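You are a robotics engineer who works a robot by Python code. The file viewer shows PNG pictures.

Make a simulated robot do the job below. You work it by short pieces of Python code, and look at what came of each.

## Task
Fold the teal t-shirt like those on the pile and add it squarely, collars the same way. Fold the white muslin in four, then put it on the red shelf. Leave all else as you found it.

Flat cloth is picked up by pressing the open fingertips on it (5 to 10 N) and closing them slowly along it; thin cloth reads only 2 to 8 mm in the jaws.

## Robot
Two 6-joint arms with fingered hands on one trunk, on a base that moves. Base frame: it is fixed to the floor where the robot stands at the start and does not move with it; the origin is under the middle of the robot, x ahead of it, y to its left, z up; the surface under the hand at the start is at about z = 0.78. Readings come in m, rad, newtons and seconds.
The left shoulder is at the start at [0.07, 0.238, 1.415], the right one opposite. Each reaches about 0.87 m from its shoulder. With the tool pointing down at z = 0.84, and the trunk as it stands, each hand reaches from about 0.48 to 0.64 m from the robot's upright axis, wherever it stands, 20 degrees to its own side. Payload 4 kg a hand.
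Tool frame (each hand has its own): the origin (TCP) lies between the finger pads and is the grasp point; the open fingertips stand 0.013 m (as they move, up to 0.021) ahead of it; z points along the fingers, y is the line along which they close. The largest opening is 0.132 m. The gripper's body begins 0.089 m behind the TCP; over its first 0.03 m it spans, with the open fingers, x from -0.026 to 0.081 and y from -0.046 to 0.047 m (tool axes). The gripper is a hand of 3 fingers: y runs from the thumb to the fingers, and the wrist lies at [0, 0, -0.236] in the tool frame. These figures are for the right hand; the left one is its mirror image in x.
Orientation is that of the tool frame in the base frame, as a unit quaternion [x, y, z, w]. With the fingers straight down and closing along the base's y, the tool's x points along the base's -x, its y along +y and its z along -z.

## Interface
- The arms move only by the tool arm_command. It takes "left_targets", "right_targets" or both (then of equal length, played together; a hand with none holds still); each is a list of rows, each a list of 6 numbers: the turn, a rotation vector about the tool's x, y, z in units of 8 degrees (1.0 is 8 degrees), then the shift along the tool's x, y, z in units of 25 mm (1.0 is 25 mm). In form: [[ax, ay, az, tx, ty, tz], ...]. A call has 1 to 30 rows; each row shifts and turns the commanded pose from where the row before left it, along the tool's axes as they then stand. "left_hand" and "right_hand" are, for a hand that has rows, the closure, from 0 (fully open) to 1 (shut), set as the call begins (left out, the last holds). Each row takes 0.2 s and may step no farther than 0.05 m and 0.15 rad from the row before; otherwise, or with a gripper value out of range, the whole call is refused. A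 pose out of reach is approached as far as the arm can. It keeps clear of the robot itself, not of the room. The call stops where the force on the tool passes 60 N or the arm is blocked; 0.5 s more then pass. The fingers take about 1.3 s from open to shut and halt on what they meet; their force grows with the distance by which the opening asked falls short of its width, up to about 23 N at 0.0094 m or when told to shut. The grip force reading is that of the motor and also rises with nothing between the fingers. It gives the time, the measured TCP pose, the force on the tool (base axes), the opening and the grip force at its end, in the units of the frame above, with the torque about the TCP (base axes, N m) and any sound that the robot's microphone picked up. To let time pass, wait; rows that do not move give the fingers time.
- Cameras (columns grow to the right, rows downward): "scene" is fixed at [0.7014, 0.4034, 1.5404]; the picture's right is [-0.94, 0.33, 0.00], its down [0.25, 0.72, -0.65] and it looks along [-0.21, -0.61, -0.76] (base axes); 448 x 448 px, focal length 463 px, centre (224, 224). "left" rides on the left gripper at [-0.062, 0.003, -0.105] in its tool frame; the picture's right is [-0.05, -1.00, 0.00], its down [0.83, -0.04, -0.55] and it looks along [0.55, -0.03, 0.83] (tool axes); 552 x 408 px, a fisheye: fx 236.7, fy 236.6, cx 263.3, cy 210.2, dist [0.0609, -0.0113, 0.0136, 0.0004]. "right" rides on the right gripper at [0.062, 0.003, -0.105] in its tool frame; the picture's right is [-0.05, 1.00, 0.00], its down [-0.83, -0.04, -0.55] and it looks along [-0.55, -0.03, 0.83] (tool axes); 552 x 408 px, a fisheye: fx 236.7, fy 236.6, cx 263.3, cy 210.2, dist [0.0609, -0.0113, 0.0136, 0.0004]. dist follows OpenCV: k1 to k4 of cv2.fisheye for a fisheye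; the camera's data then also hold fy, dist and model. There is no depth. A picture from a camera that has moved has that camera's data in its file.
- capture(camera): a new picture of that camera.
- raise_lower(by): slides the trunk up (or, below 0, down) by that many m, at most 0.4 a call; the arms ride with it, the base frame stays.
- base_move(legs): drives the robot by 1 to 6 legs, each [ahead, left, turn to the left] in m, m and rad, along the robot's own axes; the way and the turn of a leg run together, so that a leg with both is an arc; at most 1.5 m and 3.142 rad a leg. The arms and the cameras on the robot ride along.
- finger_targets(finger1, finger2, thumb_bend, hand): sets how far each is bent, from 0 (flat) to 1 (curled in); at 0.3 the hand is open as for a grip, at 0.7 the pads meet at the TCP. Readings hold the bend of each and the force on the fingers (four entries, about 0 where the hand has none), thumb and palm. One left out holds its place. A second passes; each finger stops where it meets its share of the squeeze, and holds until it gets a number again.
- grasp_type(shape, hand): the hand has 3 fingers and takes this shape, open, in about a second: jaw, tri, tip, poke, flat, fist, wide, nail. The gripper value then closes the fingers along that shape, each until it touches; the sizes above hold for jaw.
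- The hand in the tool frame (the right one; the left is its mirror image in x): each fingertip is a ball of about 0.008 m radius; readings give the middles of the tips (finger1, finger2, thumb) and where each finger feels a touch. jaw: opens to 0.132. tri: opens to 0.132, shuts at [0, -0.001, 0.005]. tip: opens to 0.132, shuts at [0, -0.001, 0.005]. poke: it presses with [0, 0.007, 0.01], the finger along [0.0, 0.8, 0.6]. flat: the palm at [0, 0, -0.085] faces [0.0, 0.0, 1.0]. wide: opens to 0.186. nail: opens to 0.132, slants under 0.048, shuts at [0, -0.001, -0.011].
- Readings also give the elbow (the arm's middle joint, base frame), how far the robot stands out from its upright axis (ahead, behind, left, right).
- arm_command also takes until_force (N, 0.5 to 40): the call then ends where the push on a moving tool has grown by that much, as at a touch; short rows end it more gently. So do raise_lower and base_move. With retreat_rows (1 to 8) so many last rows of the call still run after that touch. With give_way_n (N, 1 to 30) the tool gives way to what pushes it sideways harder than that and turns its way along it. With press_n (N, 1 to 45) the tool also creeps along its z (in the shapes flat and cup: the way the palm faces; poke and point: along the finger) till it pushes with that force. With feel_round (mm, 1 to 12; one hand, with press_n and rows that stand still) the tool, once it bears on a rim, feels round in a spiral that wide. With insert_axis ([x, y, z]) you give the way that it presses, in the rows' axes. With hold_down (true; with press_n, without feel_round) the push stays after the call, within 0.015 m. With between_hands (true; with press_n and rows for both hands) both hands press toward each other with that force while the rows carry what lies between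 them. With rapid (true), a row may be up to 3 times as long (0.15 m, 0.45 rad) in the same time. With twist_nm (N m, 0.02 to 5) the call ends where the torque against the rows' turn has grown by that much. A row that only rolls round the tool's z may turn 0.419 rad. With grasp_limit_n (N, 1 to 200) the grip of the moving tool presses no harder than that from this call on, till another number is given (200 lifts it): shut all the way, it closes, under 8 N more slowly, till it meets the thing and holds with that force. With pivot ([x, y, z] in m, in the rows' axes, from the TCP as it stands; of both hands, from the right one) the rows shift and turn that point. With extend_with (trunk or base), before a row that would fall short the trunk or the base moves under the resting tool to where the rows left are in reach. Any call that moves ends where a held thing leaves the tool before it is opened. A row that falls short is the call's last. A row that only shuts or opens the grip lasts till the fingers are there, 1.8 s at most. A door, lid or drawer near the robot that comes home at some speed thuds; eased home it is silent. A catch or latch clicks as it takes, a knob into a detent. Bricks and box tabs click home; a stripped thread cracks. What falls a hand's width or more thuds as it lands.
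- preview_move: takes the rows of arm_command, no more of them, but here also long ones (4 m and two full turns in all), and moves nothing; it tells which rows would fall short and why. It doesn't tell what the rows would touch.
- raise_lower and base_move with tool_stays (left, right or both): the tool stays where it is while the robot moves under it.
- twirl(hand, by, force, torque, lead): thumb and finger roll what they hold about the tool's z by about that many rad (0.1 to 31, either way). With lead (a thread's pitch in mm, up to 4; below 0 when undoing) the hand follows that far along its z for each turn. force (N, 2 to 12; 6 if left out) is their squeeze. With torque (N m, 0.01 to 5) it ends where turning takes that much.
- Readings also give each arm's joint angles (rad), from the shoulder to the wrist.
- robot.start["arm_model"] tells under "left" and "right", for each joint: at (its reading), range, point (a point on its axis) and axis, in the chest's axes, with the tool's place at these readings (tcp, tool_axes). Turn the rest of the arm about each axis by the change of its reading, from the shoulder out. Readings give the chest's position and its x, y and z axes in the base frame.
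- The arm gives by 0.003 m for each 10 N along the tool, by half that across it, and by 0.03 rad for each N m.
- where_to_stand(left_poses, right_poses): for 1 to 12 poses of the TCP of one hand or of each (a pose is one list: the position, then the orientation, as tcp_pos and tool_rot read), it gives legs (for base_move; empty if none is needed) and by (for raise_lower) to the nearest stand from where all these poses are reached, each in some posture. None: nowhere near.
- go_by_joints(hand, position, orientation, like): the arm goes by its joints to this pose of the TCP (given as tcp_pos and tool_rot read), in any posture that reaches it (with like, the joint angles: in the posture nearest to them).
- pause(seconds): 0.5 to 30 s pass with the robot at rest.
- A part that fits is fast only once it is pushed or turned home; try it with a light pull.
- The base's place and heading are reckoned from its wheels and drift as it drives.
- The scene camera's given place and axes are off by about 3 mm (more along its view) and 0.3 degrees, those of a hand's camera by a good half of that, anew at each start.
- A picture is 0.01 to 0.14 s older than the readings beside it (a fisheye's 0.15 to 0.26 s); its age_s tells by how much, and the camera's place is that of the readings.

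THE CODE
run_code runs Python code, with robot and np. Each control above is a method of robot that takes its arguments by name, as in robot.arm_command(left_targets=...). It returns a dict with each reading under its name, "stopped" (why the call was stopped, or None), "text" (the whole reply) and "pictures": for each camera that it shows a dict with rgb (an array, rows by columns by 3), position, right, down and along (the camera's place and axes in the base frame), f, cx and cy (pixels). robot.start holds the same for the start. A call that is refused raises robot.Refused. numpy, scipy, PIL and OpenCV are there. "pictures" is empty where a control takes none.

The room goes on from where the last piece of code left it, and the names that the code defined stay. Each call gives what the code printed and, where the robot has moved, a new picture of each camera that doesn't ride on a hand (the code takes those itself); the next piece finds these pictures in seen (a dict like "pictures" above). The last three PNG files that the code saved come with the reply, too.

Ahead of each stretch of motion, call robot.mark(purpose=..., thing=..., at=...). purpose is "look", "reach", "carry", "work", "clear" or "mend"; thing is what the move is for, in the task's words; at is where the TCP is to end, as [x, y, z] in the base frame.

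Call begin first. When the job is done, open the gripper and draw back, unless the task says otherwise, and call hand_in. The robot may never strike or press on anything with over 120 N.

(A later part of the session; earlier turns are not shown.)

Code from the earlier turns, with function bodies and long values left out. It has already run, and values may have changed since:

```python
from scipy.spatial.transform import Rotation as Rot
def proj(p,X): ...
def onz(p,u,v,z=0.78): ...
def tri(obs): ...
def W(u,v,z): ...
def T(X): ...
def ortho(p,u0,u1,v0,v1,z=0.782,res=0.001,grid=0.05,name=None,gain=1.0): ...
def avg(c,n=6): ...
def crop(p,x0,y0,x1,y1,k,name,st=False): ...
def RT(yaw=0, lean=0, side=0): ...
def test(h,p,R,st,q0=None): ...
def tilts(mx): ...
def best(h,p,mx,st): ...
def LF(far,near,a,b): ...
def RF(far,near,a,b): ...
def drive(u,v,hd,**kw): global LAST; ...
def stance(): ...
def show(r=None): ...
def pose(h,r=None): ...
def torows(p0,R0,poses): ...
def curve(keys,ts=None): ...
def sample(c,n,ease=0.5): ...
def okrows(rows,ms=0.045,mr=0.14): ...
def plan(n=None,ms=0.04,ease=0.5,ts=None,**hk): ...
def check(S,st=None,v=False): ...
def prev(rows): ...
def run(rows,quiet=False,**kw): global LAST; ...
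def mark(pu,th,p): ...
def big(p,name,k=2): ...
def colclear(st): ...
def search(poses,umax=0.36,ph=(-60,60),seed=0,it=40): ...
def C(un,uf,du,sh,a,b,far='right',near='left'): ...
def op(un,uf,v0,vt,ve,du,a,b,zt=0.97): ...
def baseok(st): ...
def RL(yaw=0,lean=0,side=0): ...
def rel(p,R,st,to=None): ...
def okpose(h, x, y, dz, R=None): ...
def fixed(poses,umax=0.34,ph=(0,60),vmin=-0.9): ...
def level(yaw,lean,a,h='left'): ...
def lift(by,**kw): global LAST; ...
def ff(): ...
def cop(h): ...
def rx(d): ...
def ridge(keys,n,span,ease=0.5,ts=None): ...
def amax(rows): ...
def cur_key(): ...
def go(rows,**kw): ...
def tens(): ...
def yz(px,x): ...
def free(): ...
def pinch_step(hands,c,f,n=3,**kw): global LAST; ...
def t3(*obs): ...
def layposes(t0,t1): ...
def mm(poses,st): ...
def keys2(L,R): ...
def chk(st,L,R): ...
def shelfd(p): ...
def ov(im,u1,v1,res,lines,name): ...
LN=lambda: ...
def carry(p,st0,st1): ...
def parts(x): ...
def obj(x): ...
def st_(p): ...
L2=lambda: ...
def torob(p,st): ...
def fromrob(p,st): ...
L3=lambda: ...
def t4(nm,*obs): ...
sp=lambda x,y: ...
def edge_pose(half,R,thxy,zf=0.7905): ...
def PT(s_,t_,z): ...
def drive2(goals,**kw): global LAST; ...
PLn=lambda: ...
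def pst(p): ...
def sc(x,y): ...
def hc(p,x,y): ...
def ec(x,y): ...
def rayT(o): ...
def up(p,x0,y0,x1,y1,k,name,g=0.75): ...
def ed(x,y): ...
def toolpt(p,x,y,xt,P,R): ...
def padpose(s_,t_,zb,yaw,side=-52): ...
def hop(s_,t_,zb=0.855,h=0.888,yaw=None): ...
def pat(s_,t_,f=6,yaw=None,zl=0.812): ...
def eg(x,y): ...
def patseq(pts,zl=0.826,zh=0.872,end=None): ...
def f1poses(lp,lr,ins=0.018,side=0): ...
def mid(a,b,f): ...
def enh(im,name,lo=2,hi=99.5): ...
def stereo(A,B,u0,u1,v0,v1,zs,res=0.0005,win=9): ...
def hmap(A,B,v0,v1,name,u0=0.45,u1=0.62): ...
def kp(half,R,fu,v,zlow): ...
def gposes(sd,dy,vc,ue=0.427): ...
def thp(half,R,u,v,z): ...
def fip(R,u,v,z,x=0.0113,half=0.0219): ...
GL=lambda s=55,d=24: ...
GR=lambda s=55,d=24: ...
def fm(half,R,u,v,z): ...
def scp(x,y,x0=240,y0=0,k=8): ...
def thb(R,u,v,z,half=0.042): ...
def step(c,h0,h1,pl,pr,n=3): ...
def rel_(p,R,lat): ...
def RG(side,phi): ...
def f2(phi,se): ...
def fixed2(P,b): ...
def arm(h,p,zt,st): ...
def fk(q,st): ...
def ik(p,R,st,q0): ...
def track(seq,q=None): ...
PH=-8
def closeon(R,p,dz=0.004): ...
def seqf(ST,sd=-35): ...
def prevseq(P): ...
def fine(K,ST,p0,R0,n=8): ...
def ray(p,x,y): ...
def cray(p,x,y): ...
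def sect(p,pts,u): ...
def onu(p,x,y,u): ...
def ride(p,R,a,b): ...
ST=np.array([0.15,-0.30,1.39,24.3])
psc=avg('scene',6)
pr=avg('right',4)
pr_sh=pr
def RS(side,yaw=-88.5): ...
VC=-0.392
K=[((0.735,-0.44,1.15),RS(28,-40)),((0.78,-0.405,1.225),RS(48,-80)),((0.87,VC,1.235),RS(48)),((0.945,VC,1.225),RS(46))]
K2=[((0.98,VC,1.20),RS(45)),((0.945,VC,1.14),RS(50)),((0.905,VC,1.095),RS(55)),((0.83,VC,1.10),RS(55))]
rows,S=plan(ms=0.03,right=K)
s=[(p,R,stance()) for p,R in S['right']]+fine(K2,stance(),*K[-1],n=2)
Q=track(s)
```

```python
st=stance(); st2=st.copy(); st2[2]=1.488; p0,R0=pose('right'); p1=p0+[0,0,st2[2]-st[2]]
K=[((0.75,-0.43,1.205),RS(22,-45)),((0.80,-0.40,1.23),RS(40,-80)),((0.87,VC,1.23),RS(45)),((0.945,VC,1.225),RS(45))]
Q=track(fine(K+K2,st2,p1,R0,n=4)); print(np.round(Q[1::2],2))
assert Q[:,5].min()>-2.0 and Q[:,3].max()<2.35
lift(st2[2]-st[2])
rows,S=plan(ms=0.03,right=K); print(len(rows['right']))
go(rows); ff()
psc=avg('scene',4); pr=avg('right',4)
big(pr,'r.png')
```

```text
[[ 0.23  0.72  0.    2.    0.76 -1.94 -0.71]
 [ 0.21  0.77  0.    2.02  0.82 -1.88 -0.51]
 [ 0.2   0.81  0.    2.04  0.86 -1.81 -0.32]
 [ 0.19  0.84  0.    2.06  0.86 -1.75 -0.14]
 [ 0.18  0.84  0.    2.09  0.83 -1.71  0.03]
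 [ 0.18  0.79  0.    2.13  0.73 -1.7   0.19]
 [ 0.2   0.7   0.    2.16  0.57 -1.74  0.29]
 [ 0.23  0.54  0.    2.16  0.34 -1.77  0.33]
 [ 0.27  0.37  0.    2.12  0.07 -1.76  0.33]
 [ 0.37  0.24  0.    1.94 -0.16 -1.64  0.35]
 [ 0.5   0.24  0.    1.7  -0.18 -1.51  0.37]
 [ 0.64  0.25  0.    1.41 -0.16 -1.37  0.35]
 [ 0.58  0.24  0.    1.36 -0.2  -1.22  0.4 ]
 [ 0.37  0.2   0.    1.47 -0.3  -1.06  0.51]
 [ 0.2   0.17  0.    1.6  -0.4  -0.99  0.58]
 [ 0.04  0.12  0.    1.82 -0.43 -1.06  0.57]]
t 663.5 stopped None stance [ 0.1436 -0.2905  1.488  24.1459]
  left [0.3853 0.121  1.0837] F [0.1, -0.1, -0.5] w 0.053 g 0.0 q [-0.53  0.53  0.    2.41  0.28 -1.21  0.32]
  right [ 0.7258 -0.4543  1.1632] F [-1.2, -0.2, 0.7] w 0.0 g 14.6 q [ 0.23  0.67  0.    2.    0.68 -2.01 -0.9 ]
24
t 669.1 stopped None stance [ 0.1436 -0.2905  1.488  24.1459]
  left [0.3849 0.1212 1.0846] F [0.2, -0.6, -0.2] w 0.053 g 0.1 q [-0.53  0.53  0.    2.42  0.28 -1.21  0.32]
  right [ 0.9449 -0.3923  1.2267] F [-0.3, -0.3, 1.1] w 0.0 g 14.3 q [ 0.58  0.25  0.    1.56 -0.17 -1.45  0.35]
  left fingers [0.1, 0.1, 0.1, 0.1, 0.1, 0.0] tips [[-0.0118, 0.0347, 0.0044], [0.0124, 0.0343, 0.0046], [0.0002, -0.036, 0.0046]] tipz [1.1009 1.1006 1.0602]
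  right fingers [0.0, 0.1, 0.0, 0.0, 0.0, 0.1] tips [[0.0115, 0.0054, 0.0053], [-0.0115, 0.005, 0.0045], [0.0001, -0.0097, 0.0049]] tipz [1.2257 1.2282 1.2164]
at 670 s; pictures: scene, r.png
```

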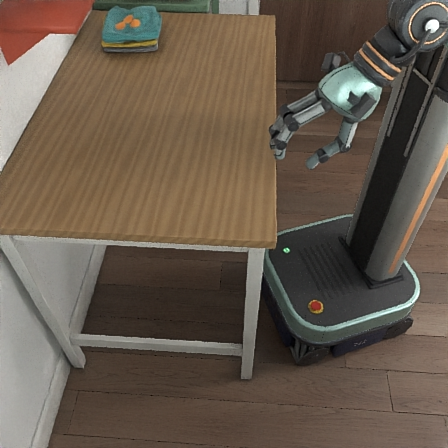

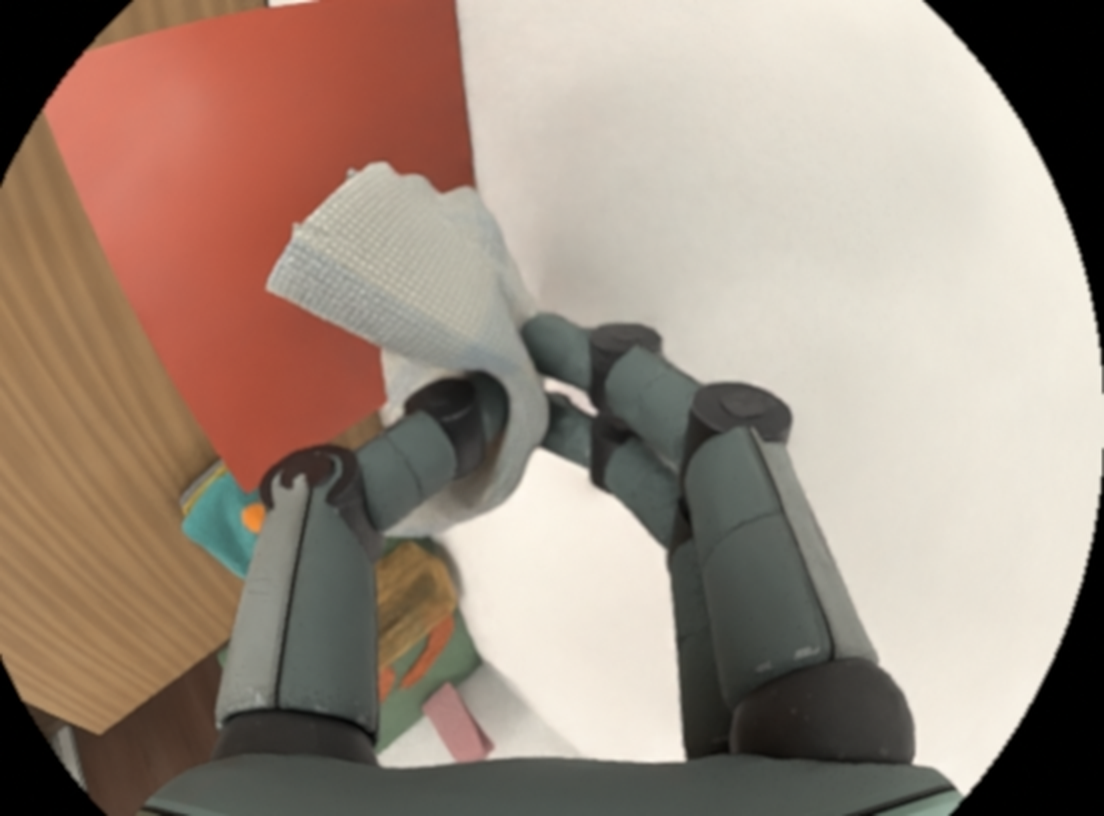

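```python
pr_ab=pr
t3(hc(pr,245,492),hc(pr_sh,437,616))
for nm,xy in (('F1',(50,118)),('F2',(160,355)),('FR',(245,492)),('R',(385,405)),('L1',(92,48)),('L2',(300,4)),('B1',(456,5)),('B2',(474,180))):
    print(nm,np.round(T(onz(*hc(pr,*xy),1.061)),4))
G=pose('right')[0]
def ond(p,x,y,L):
    C,d=cray(*hc(p,x,y)); b=d@(C-G); c=(C-G)@(C-G)-L*L; D=b*b-c
    return np.round(C+d*(-b+np.sqrt(max(D,0))),3)
for nm,xy,L in (('ridge',(538,300),0.125),('top corner',(472,190),0.14),('c2',(425,178),0.125),('c3',(352,172),0.145),('c4',(295,228),0.145),('far',(385,400),0.145),('far2',(390,425),0.145)):
    print(nm,ond(pr,*xy,L))
crop(pr,120,65,290,285,5,'r.png')
```

```text
[ 0.8703 -0.5074  1.0586] [0. 0.]
F1 [ 0.8618 -0.2959  1.061 ]
F2 [ 0.8666 -0.4077  1.061 ]
FR [ 0.8704 -0.5055  1.061 ]
R [ 0.9739 -0.503   1.061 ]
L1 [ 0.8844 -0.2753  1.061 ]
L2 [ 0.9736 -0.2728  1.061 ]
B1 [ 1.062  -0.2759  1.061 ]
B2 [ 1.0654 -0.38    1.061 ]
ridge [ 1.033 -0.425  1.144]
top corner [ 1.022 -0.371  1.112]
c2 [ 0.994 -0.359  1.117]
c3 [ 0.973 -0.353  1.09 ]
c4 [ 0.943 -0.371  1.083]
far [ 0.957 -0.467  1.103]
far2 [ 0.953 -0.478  1.11 ]
at 670 s; pictures: r.png
```

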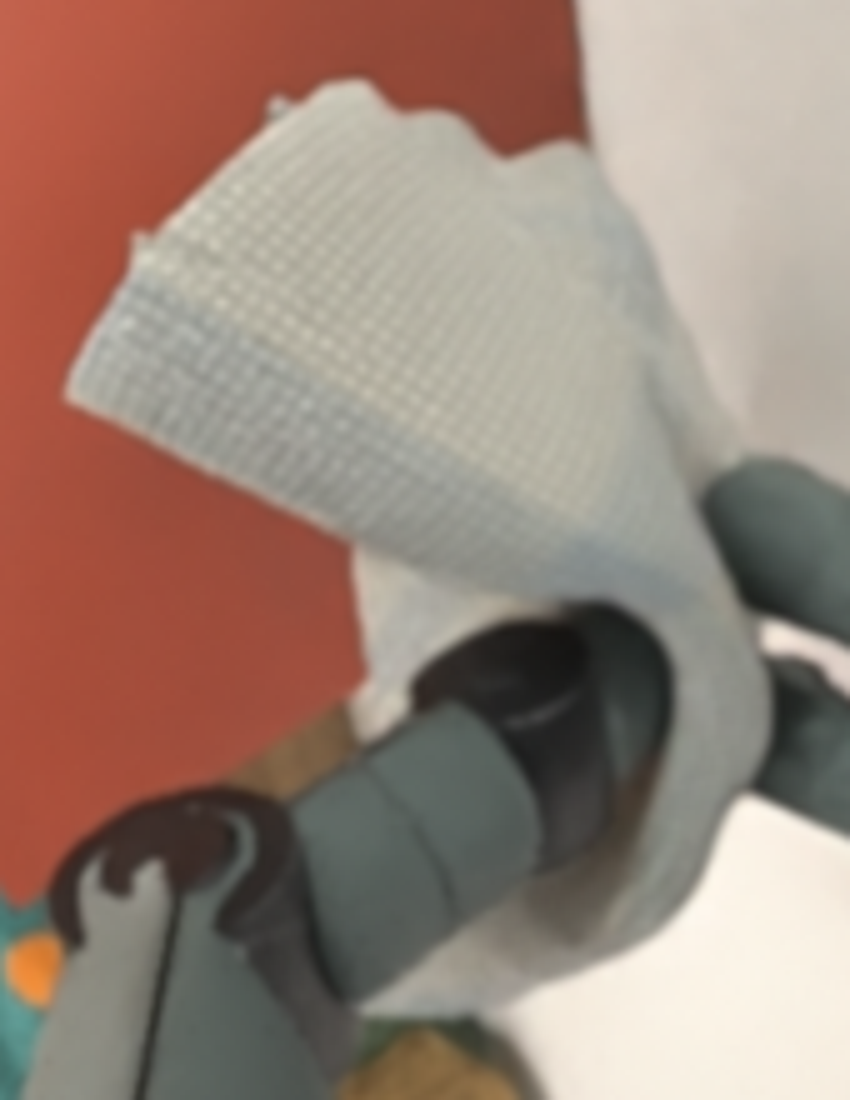

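```python
def RU(side,yaw=91.5): return Rot.from_euler('z',yaw,degrees=True).as_matrix()@RG(-side,PH)
def Rroll(f,tilt,sg):
    # yaw turns by sg*180*f about up, then the whole is tilted forward by tilt
    ax=Rot.from_euler('z',1.5,degrees=True).apply([0,-1,0])
    return Rot.from_rotvec(ax*np.radians(tilt)).as_matrix()@Rot.from_euler('z',-88.5+sg*180*f,degrees=True).as_matrix()@RG(0,PH)
print(np.abs(Rroll(0,45,1)-RS(45)).max(),np.abs(Rroll(1,45,1)-RU(45)).max())
st=stance(); p0,R0=pose('right')
for sg in (1,-1):
    K=[((0.94,VC,1.232),Rroll(0.25,35,sg)),((0.94,VC,1.235),Rroll(0.5,28,sg)),((0.94,VC,1.232),Rroll(0.75,33,sg)),((0.95,VC,1.225),Rroll(1,45,sg))]
    K2=[((0.97,VC,1.19),RU(50)),((0.94,VC,1.14),RU(52)),((0.905,VC,1.095),RU(55)),((0.83,VC,1.10),RU(55))]
    Q=track(fine(K+K2,st,p0,R0,n=6)); print(sg); print(np.round(Q[5::6],2))
```

```text
1.1102230246251565e-16 1.1102230246251565e-16
1
[[ 0.62  0.27  0.    1.53 -0.11 -1.49 -0.14]
 [ 0.65  0.29  0.    1.51 -0.03 -1.53 -0.64]
 [ 0.68  0.34  0.    1.48  0.09 -1.57 -1.14]
 [ 0.65  0.37  0.    1.5   0.17 -1.53 -1.59]
 [ 0.62  0.42  0.    1.52  0.28 -1.48 -2.1 ]
 [ 0.62  0.44  0.    1.49  0.33 -1.46 -2.69]
 [ 0.42  0.41  0.    1.48  0.23 -1.02 -2.83]
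 [-0.05  0.37  0.    1.87  0.03 -0.89 -2.62]]
-1
[[ 0.71  0.26  0.    1.42 -0.09 -1.6   0.77]
 [ 0.83  0.29  0.    1.28  0.01 -1.7   1.21]
 [ 0.91  0.31  0.    1.16  0.11 -1.75  1.66]
 [ 0.87  0.36  0.    1.22  0.22 -1.72  2.12]
 [ 0.77  0.4   0.    1.34  0.3  -1.63  2.66]
 [ 0.66  0.43  0.    1.45  0.34 -1.5   3.27]
 [ 0.42  0.41  0.    1.48  0.23 -1.02  3.45]
 [-0.05  0.37  0.    1.87  0.03 -0.89  3.66]]
at 670 s; pictures: none, as the robot has not moved
```

```python
K=[((0.928,VC,1.232),Rroll(0.25,36,1)),((0.92,VC,1.235),Rroll(0.5,30,1)),((0.928,VC,1.232),Rroll(0.75,36,1)),((0.95,VC,1.222),Rroll(1,48,1))]
c=curve([pose('right')]+[(np.array(p),R) for p,R in K],np.linspace(0,1,5))
S=sample(c,26,0.4); rows={'right':torows(*pose('right'),S)}
A=np.array(rows['right']); print('max rot',np.linalg.norm(A[:,:3],axis=1).max()*np.radians(8))
Q=track([(p,R,stance()) for p,R in S]); print(Q.min(0).round(2),Q.max(0).round(2))
mark('carry','white muslin',(0.905,VC,1.095))
go(rows); ff()
pr=avg('right',4); big(pr,'r.png')
```

```text
max rot 0.1485994270561748
[ 0.5   0.25  0.    1.54 -0.15 -1.58 -2.82] [ 0.6   0.44  0.    1.62  0.28 -1.25  0.27]
t 675.2 stopped None stance [ 0.1436 -0.2905  1.488  24.1459]
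  left [0.3854 0.1212 1.0845] F [0.3, -0.5, -0.4] w 0.053 g 0.0 q [-0.53  0.53  0.    2.42  0.28 -1.21  0.32]
  right [ 0.9503 -0.3916  1.221 ] F [-3.0, 0.6, 1.2] w 0.0 g 14.0 q [ 0.48  0.45  0.    1.61  0.28 -1.26 -2.81]
  left fingers [0.0, 0.1, 0.1, 0.1, 0.0, 0.0] tips [[-0.0118, 0.0347, 0.0044], [0.0124, 0.0343, 0.0046], [0.0002, -0.036, 0.0046]] tipz [1.1008 1.1005 1.0601]
  right fingers [0.0, 0.1, 0.0, 0.0, 0.0, 0.1] tips [[0.0115, 0.0054, 0.0053], [-0.0115, 0.005, 0.0045], [0.0001, -0.0087, 0.0056]] tipz [1.2124 1.2154 1.2237]
at 676 s; pictures: scene, r.png
```

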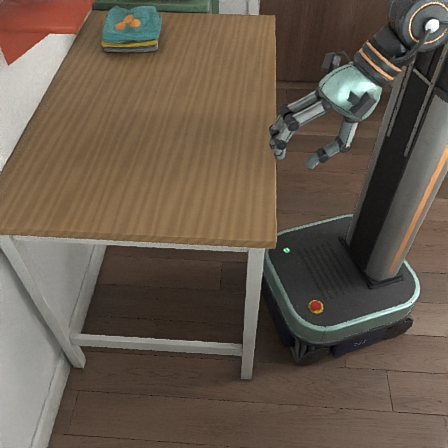

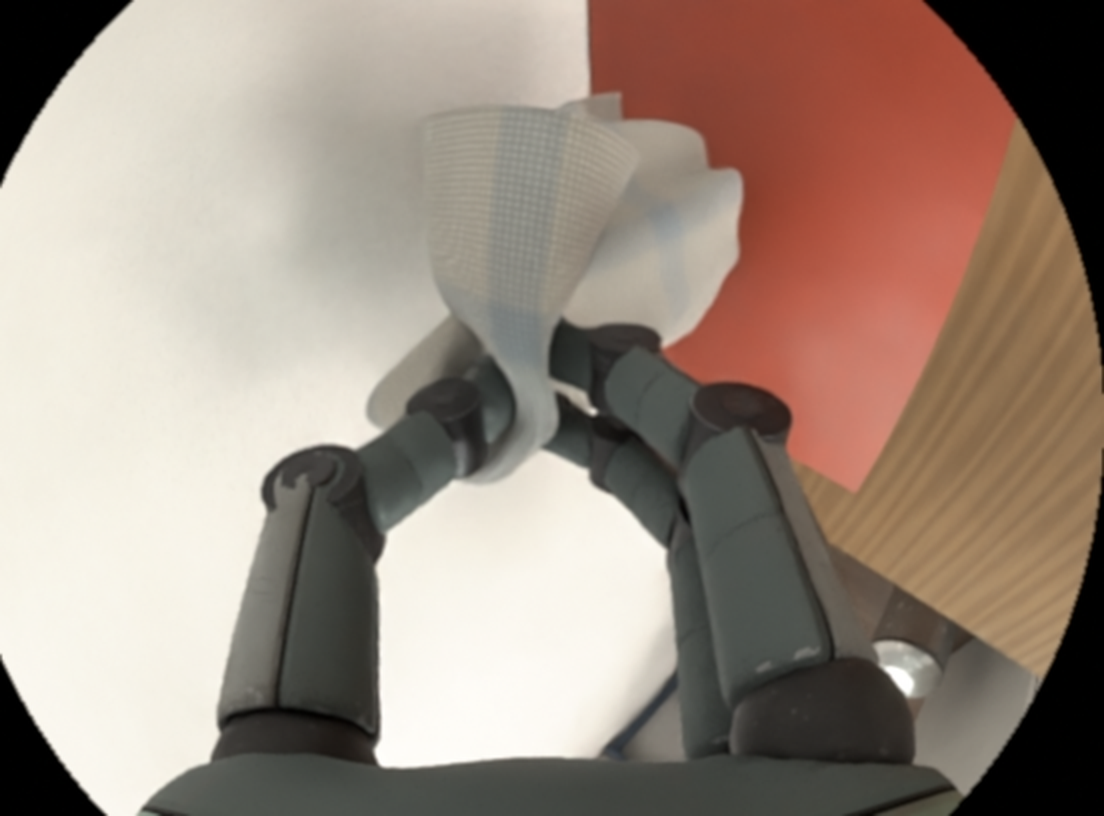

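```python
G=pose('right')[0]; pr_u=pr
for nm,xy,L in (('a',(740,175),0.135),('b',(738,255),0.127),('c',(690,335),0.13),('d',(700,130),0.14),('e',(620,95),0.145),('far',(370,405),0.08),('far',(370,405),0.10),('crease near',(525,108),0.07)):
    print(nm,ond(pr,*xy,L))
for nm,xy in (('FL',(856,492)),('F',(1015,125)),('B1',(588,5)),('B2',(590,90)),('L',(795,462))):
    print(nm,np.round(T(onz(*hc(pr,*xy),1.06)),4))
crop(pr,170,35,390,255,5,'r.png')
```

```text
a [ 0.96  -0.426  1.091]
b [ 0.953 -0.393  1.094]
c [ 0.966 -0.347  1.1  ]
d [ 0.979 -0.441  1.093]
e [ 1.013 -0.452  1.105]
far [ 1.019 -0.356  1.24 ]
far [ 1.036 -0.342  1.234]
crease near [ 0.966 -0.457  1.202]
FL [ 0.8594 -0.2804  1.06  ]
F [ 0.8663 -0.4718  1.06  ]
B1 [ 1.0694 -0.4964  1.06  ]
B2 [ 1.0677 -0.4489  1.06  ]
L [ 0.8987 -0.2757  1.06  ]
at 676 s; pictures: r.png
```

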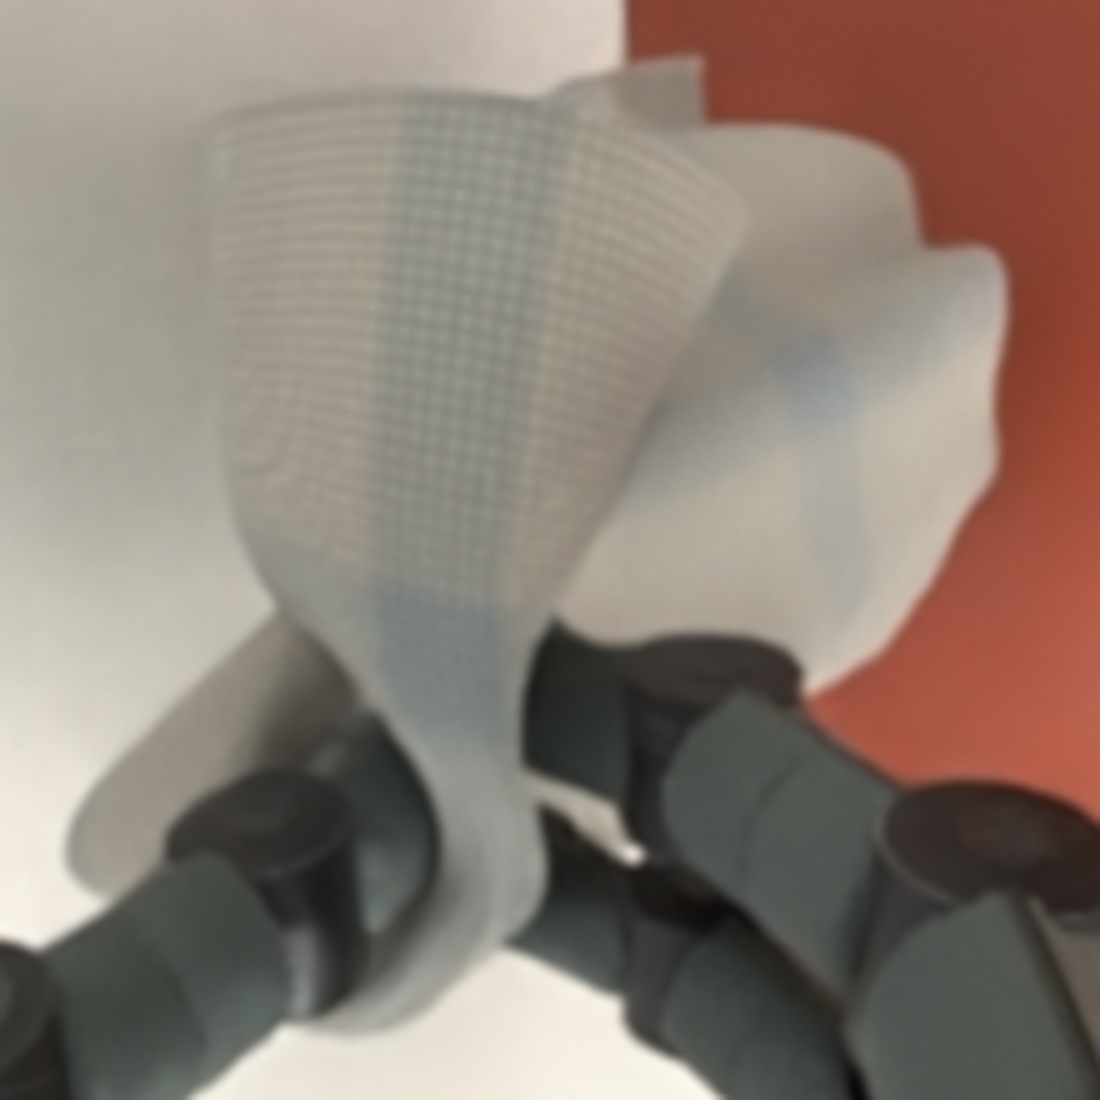

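```python
K=[((0.983,VC,1.212),RU(58)),((1.005,VC,1.188),RU(64))]
K2=[((0.985,VC,1.16),RU(63)),((0.945,VC,1.125),RU(59)),((0.908,VC,1.097),RU(52)),((0.85,VC,1.10),RU(52))]
Q=track(fine(K+K2,stance(),*pose('right'),n=3)); print(Q.min(0).round(2),Q.max(0).round(2))
prevseq(K+K2)
rows,S=plan(ms=0.012,right=K); print(len(rows['right']))
go(rows); ff()
pr=avg('right',4); big(pr,'r.png')
```

```text
[ 0.03  0.37  0.    1.35  0.1  -1.18 -2.85] [ 0.49  0.44  0.    1.8   0.26 -0.7  -2.66]
every row is in reach
right fingertips at the last pose, as now bent (base frame): [[0.628, -0.705, 1.092], [0.633, -0.682, 1.094], [0.638, -0.697, 1.104]]
8
t 679.9 stopped None stance [ 0.1436 -0.2905  1.488  24.1459]
  left [0.3852 0.1211 1.0845] F [0.6, -0.3, -0.5] w 0.053 g 0.1 q [-0.53  0.53  0.    2.42  0.28 -1.21  0.32]
  right [ 1.0045 -0.3917  1.1885] F [-3.3, 0.1, 1.1] w 0.0 g 14.2 q [ 0.44  0.39  0.    1.39  0.15 -0.74 -2.84]
  left fingers [0.1, 0.1, 0.1, 0.0, 0.0, 0.0] tips [[-0.0118, 0.0347, 0.0044], [0.0124, 0.0343, 0.0046], [0.0002, -0.036, 0.0046]] tipz [1.1008 1.1005 1.0601]
  right fingers [0.0, 0.0, 0.0, 0.1, 0.0, 0.0] tips [[0.0115, 0.0054, 0.0053], [-0.0115, 0.005, 0.0045], [0.0001, -0.0087, 0.0056]] tipz [1.1806 1.1828 1.1939]
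at 680 s; pictures: scene, r.png
```

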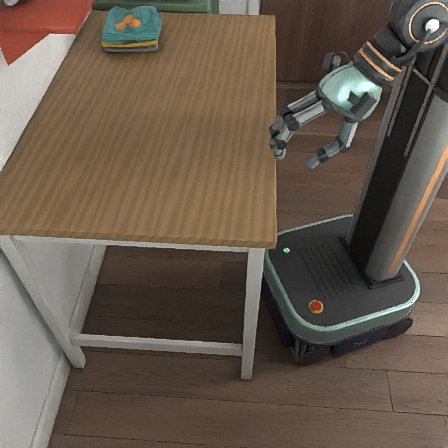

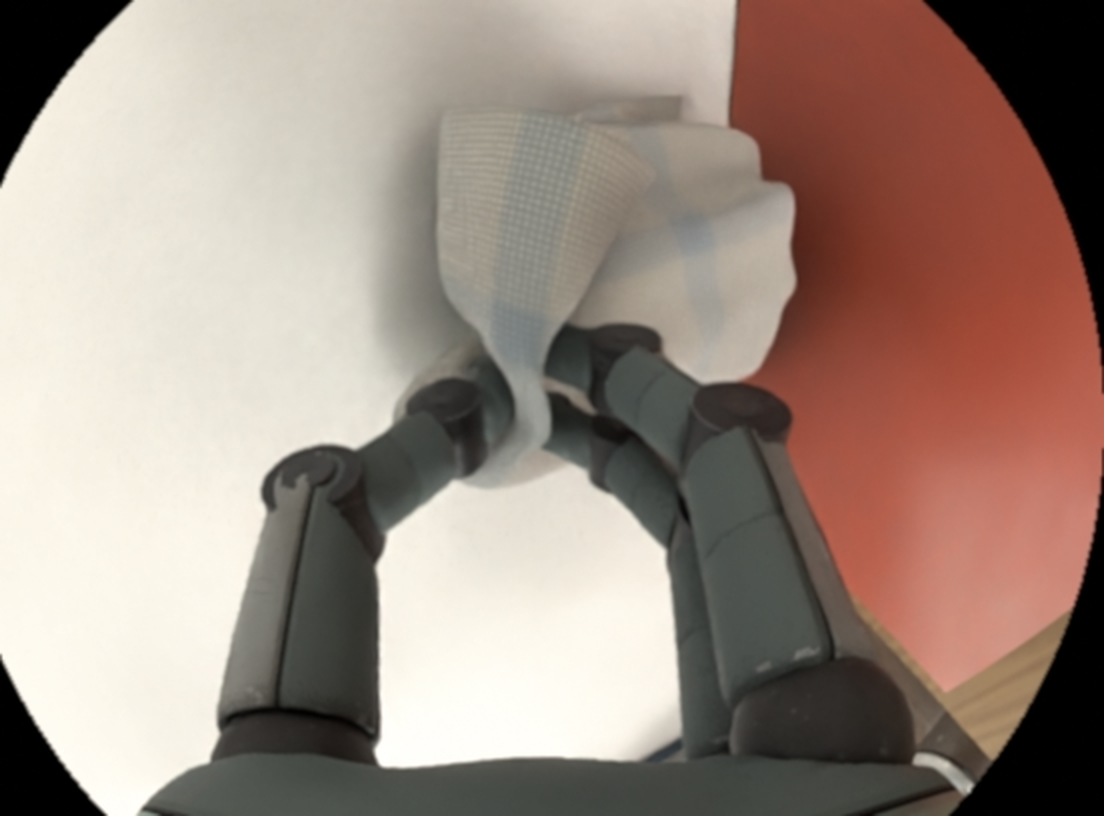

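```python
G=pose('right')[0]
for nm,xy,L in (('a',(793,190),0.135),('b',(796,280),0.127),('c',(755,375),0.13),('d',(755,140),0.14),('e',(682,98),0.145)):
    print(nm,ond(pr,*xy,L))
K=[((1.0,VC,1.177),RU(65)),((0.975,VC,1.155),RU(64)),((0.94,VC,1.128),RU(60))]
rows,S=plan(ms=0.012,right=K); print(len(rows['right']))
go(rows); ff()
pr=avg('right',4); big(pr,'r.png'); psc=avg('scene',4); crop(psc,0,0,100,70,10,'sc.png')
```

```text
a [ 1.028 -0.426  1.06 ]
b [ 1.015 -0.392  1.062]
c [ 1.017 -0.344  1.068]
d [ 1.047 -0.441  1.064]
e [ 1.077 -0.453  1.078]
10
t 682.5 stopped None stance [ 0.1436 -0.2905  1.488  24.1459]
  left [0.3851 0.1214 1.0845] F [0.3, 0.1, -0.5] w 0.053 g 0.1 q [-0.53  0.53  0.    2.42  0.28 -1.21  0.32]
  right [ 0.9402 -0.3922  1.1278] F [-3.1, 0.2, 1.0] w 0.0 g 14.0 q [ 0.24  0.37  0.    1.55  0.08 -0.76 -2.73]
  left fingers [0.1, 0.1, 0.0, 0.1, 0.0, 0.0] tips [[-0.0118, 0.0347, 0.0044], [0.0124, 0.0343, 0.0046], [0.0002, -0.036, 0.0046]] tipz [1.1008 1.1005 1.0601]
  right fingers [0.0, 0.0, 0.0, 0.0, 0.1, 0.1] tips [[0.0115, 0.0054, 0.0053], [-0.0115, 0.005, 0.0045], [0.0001, -0.0087, 0.0056]] tipz [1.1198 1.122  1.1326]
at 683 s; pictures: scene, r.png, sc.png
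```

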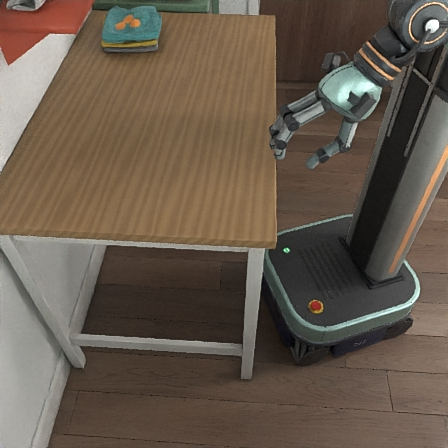

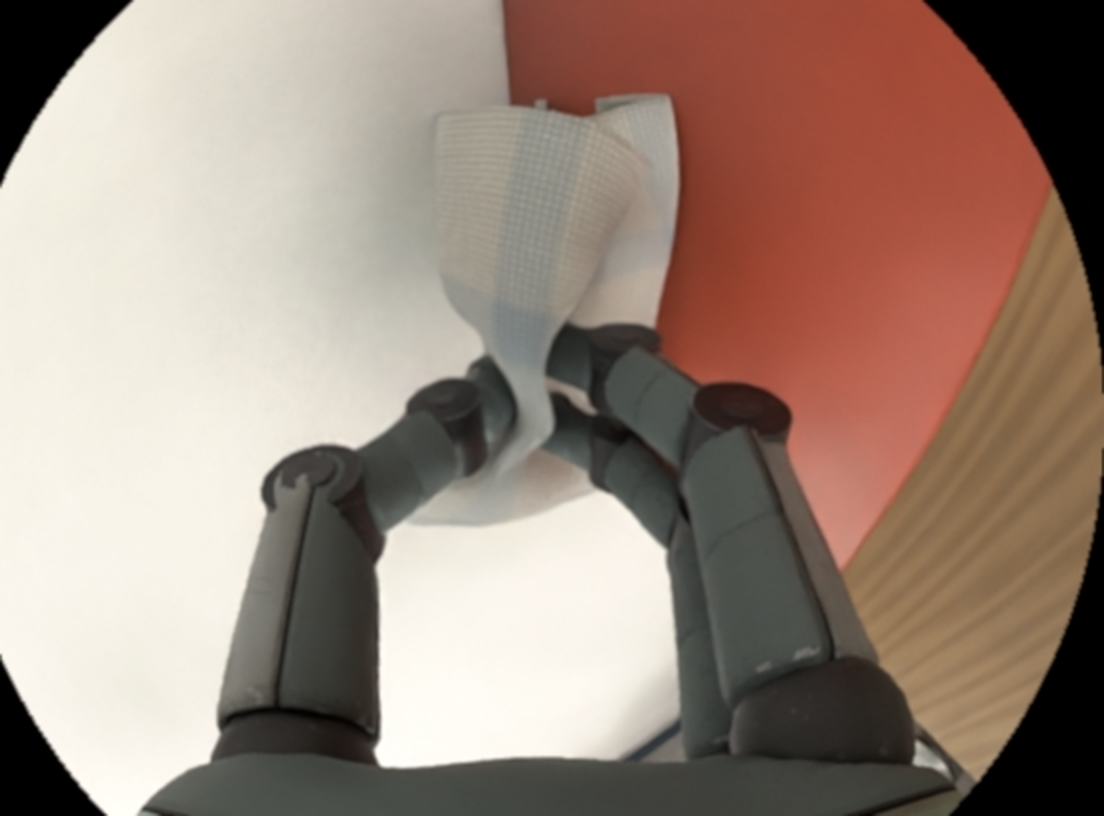

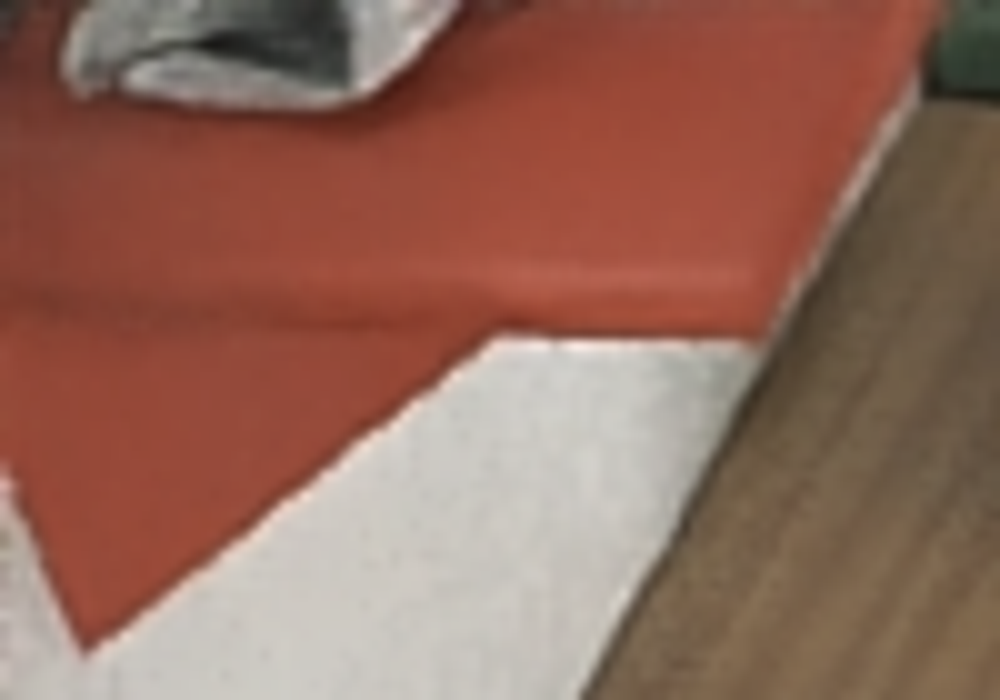

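```python
K=[((0.918,VC,1.112),RU(57)),((0.901,VC,1.098),RU(53))]
rows,S=plan(ms=0.01,right=K); print(len(rows['right']))
go(rows); ff()
pr=avg('right',4); big(pr,'r.png'); psc=avg('scene',4); crop(psc,0,0,100,70,10,'sc.png')
```

```text
7
t 684.7 stopped None stance [ 0.1436 -0.2905  1.488  24.1459]
  left [0.3852 0.1214 1.0845] F [0.2, -0.5, -0.4] w 0.053 g 0.1 q [-0.53  0.53  0.    2.41  0.28 -1.21  0.32]
  right [ 0.9015 -0.3924  1.0984] F [-3.0, 0.0, 1.4] w 0.0 g 14.0 q [ 0.17  0.38  0.    1.63  0.13 -0.89 -2.73]
  left fingers [0.0, 0.0, 0.0, 0.0, 0.0, 0.0] tips [[-0.0118, 0.0347, 0.0044], [0.0124, 0.0343, 0.0046], [0.0002, -0.036, 0.0046]] tipz [1.1008 1.1005 1.0601]
  right fingers [0.1, 0.0, 0.1, 0.1, 0.0, 0.0] tips [[0.0115, 0.0054, 0.0053], [-0.0115, 0.005, 0.0045], [0.0001, -0.0087, 0.0056]] tipz [1.09   1.0927 1.102 ]
at 685 s; pictures: scene, r.png, sc.png
```

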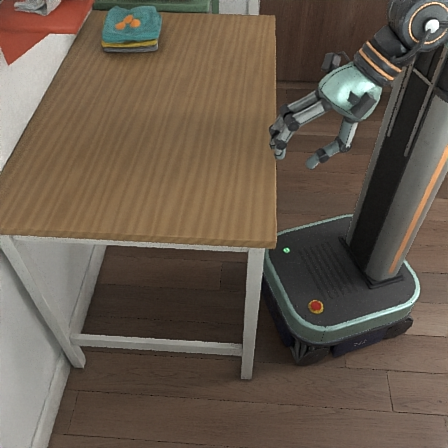

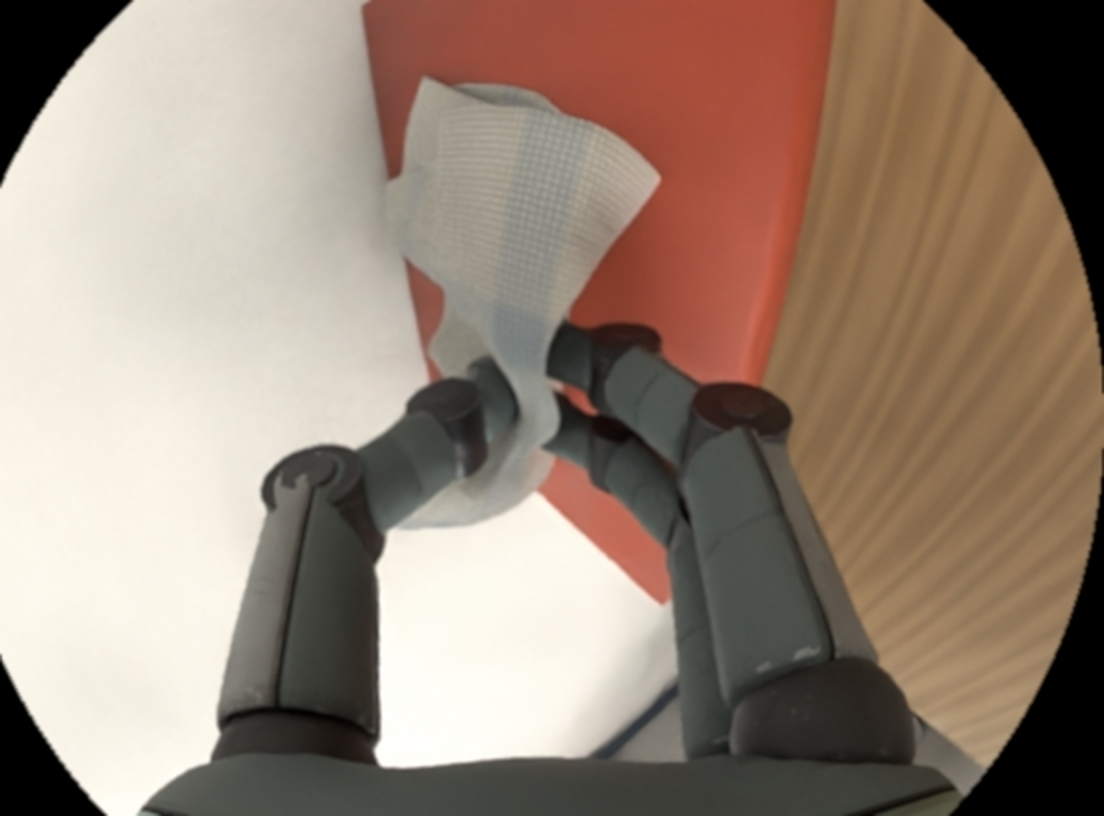

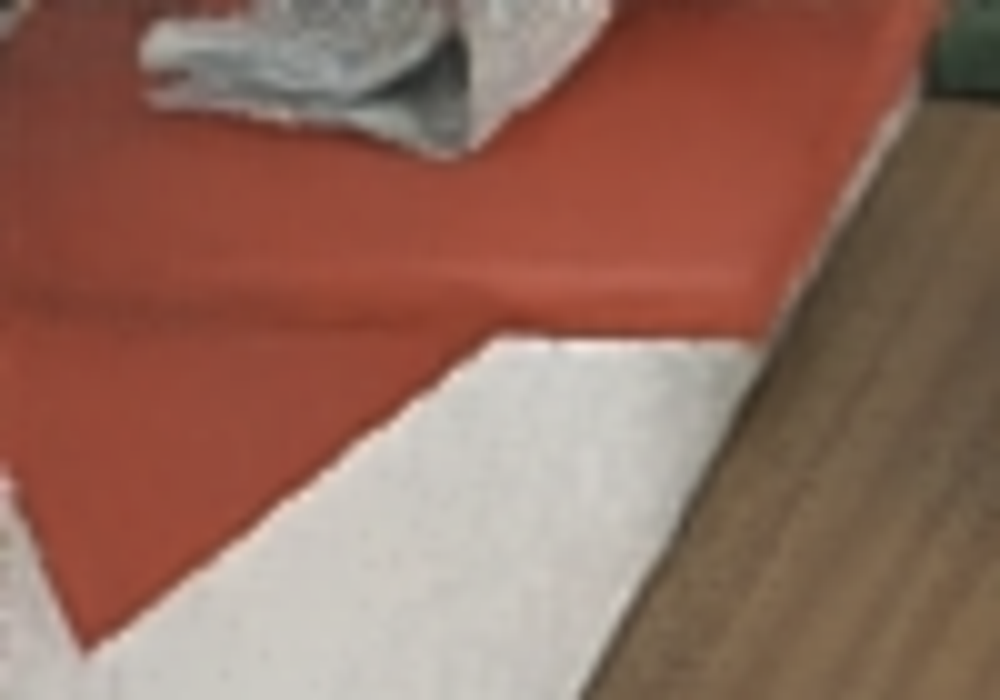

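```python
p,R=pose('right')
p1=p-0.014*R[:,1]+np.array([0.002,0,0])
K=[(p1+np.array([-0.025,0,-0.002]),R),(p1+np.array([-0.06,0,0.005]),RU(50)),(np.array([0.835,VC+0.02,1.20]),RU(42))]
prevseq([(p1,R)]+K)
mark('clear','white muslin',K[-1][0])
go({'right':torows(p,R,[(p+(p1-p)*f,R) for f in (0.5,0.85,1,1,1)])},right_hand=0.78,quiet=True)
pr_rel=avg('right',1)
rows,S=plan(ms=0.018,right=K); print(len(rows['right']))
go(rows); ff()
pr=avg('right',4); big(pr_rel,'r0.png'); big(pr,'r.png'); psc=avg('scene',4); crop(psc,0,0,100,70,10,'sc.png')
```

```text
every row is in reach
right fingertips at the last pose, as now bent (base frame): [[0.619, -0.68, 1.191], [0.625, -0.657, 1.194], [0.632, -0.672, 1.202]]
12
t 689.6 stopped None stance [ 0.1436 -0.2905  1.488  24.1459]
  left [0.3852 0.1215 1.0844] F [0.4, -0.2, -0.2] w 0.053 g 0.1 q [-0.53  0.53  0.    2.41  0.28 -1.21  0.32]
  right [ 0.8346 -0.3728  1.1994] F [-2.7, 0.1, 0.9] w 0.0298 g 0.0 q [ 0.24  0.42  0.    2.    0.24 -1.49 -2.66]
  left fingers [0.1, 0.1, 0.0, 0.1, 0.0, 0.0] tips [[-0.0118, 0.0347, 0.0044], [0.0124, 0.0343, 0.0046], [0.0002, -0.036, 0.0046]] tipz [1.1007 1.1004 1.06  ]
  right fingers [0.0, 0.1, 0.0, 0.0, 0.0, 0.0] tips [[0.013, 0.0232, 0.0055], [-0.0124, 0.0223, 0.0056], [0.0002, -0.0232, 0.0035]] tipz [1.1784 1.1816 1.2124]
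at 690 s; pictures: scene, r0.png, r.png, sc.png
```

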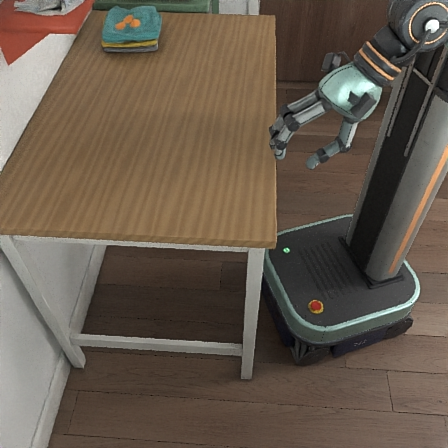

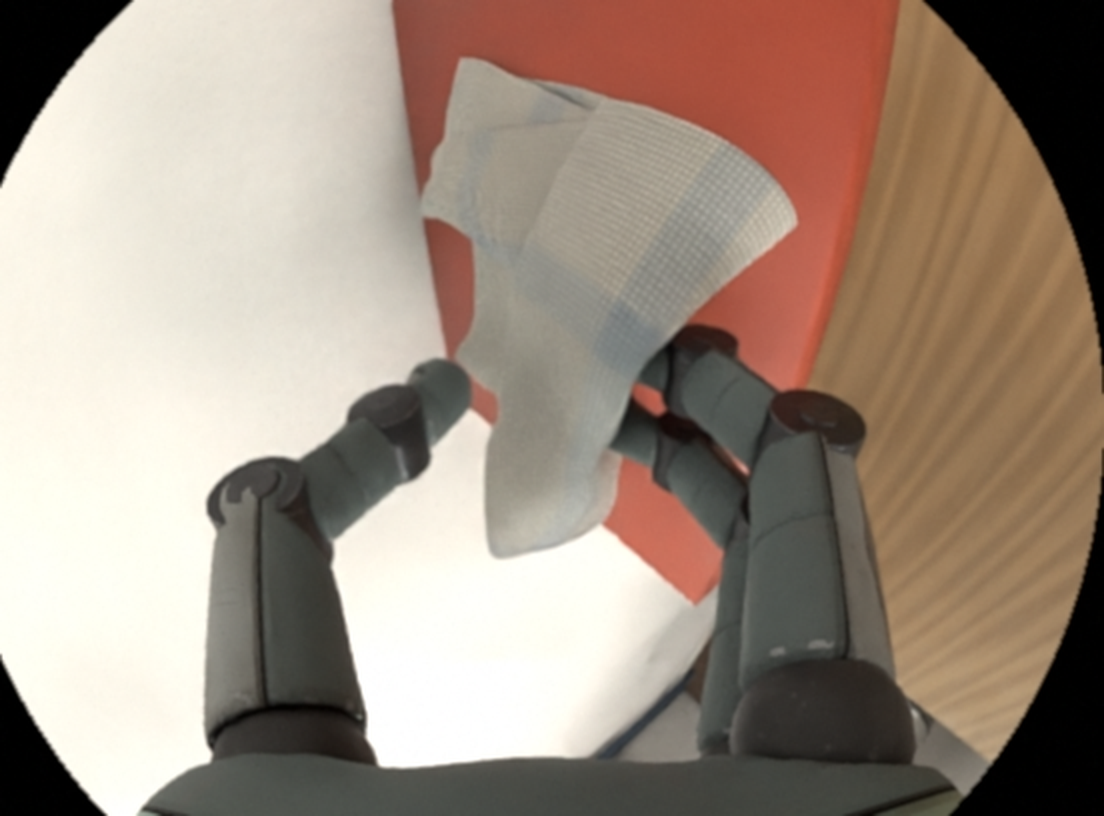

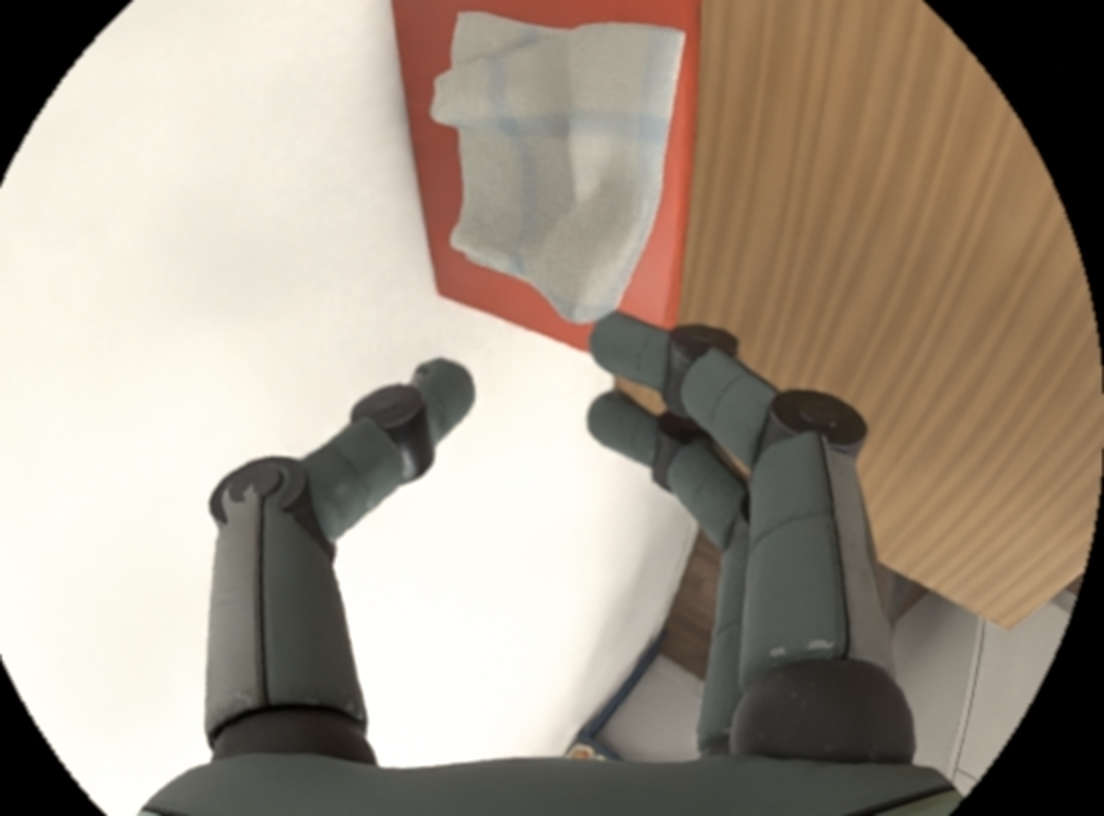

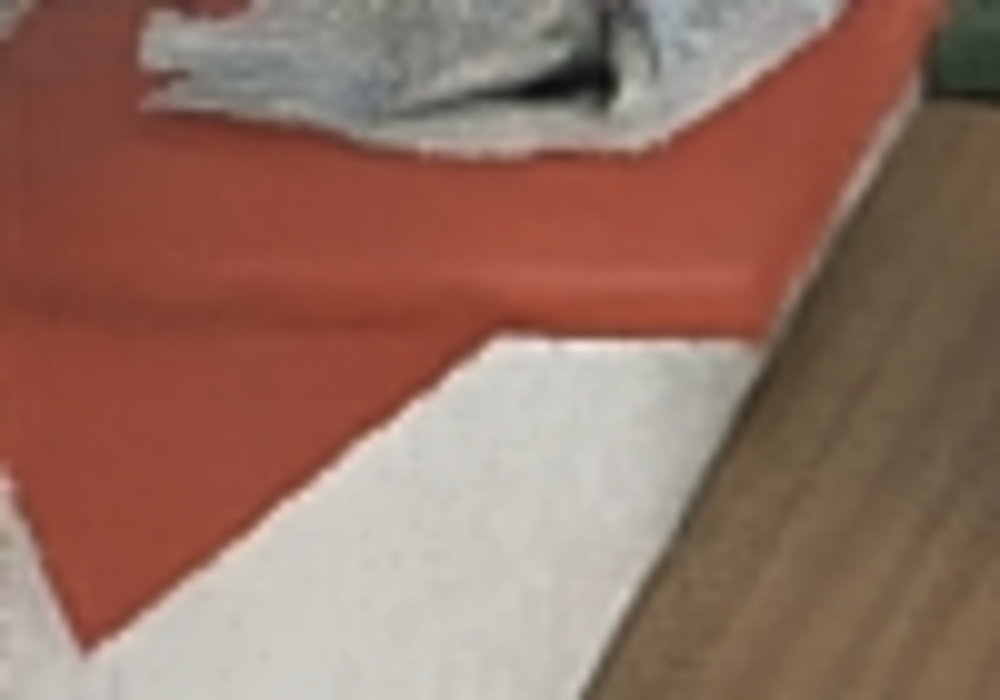

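```python
pr=avg('right',8); psc=avg('scene',12); pr_fin=pr
ortho(pr,0.84,1.09,-0.53,-0.26,1.066,0.0003,0.02,'o.png')
crop(pr,190,0,360,180,6,'r.png'); crop(psc,0,0,100,30,12,'sc.png')
print(T(pr['position']))
for nm,xy in dict(RB=(459,13),RF=(684,31),LB=(452,238),LB2=(462,250),LFtop=(578,322),Lmid=(525,278),ridge=(432,110),F=(662,200)).items():
    print(nm,[np.round(T(onz(*hc(pr,*xy),z))[:2],3).tolist() for z in (1.065,1.08,1.095)])
```

```text
[ 0.7683 -0.4505  1.268 ]
RB [[0.998, -0.478], [0.981, -0.476], [0.964, -0.474]]
RF [[0.864, -0.463], [0.857, -0.462], [0.85, -0.461]]
LB [[1.025, -0.331], [1.006, -0.339], [0.987, -0.348]]
LB2 [[1.016, -0.324], [0.997, -0.333], [0.979, -0.342]]
LFtop [[0.914, -0.301], [0.903, -0.312], [0.892, -0.324]]
Lmid [[0.956, -0.318], [0.942, -0.328], [0.929, -0.338]]
ridge [[1.031, -0.42], [1.012, -0.422], [0.992, -0.425]]
F [[0.868, -0.387], [0.86, -0.392], [0.853, -0.396]]
at 690 s; pictures: o.png, r.png, sc.png
```

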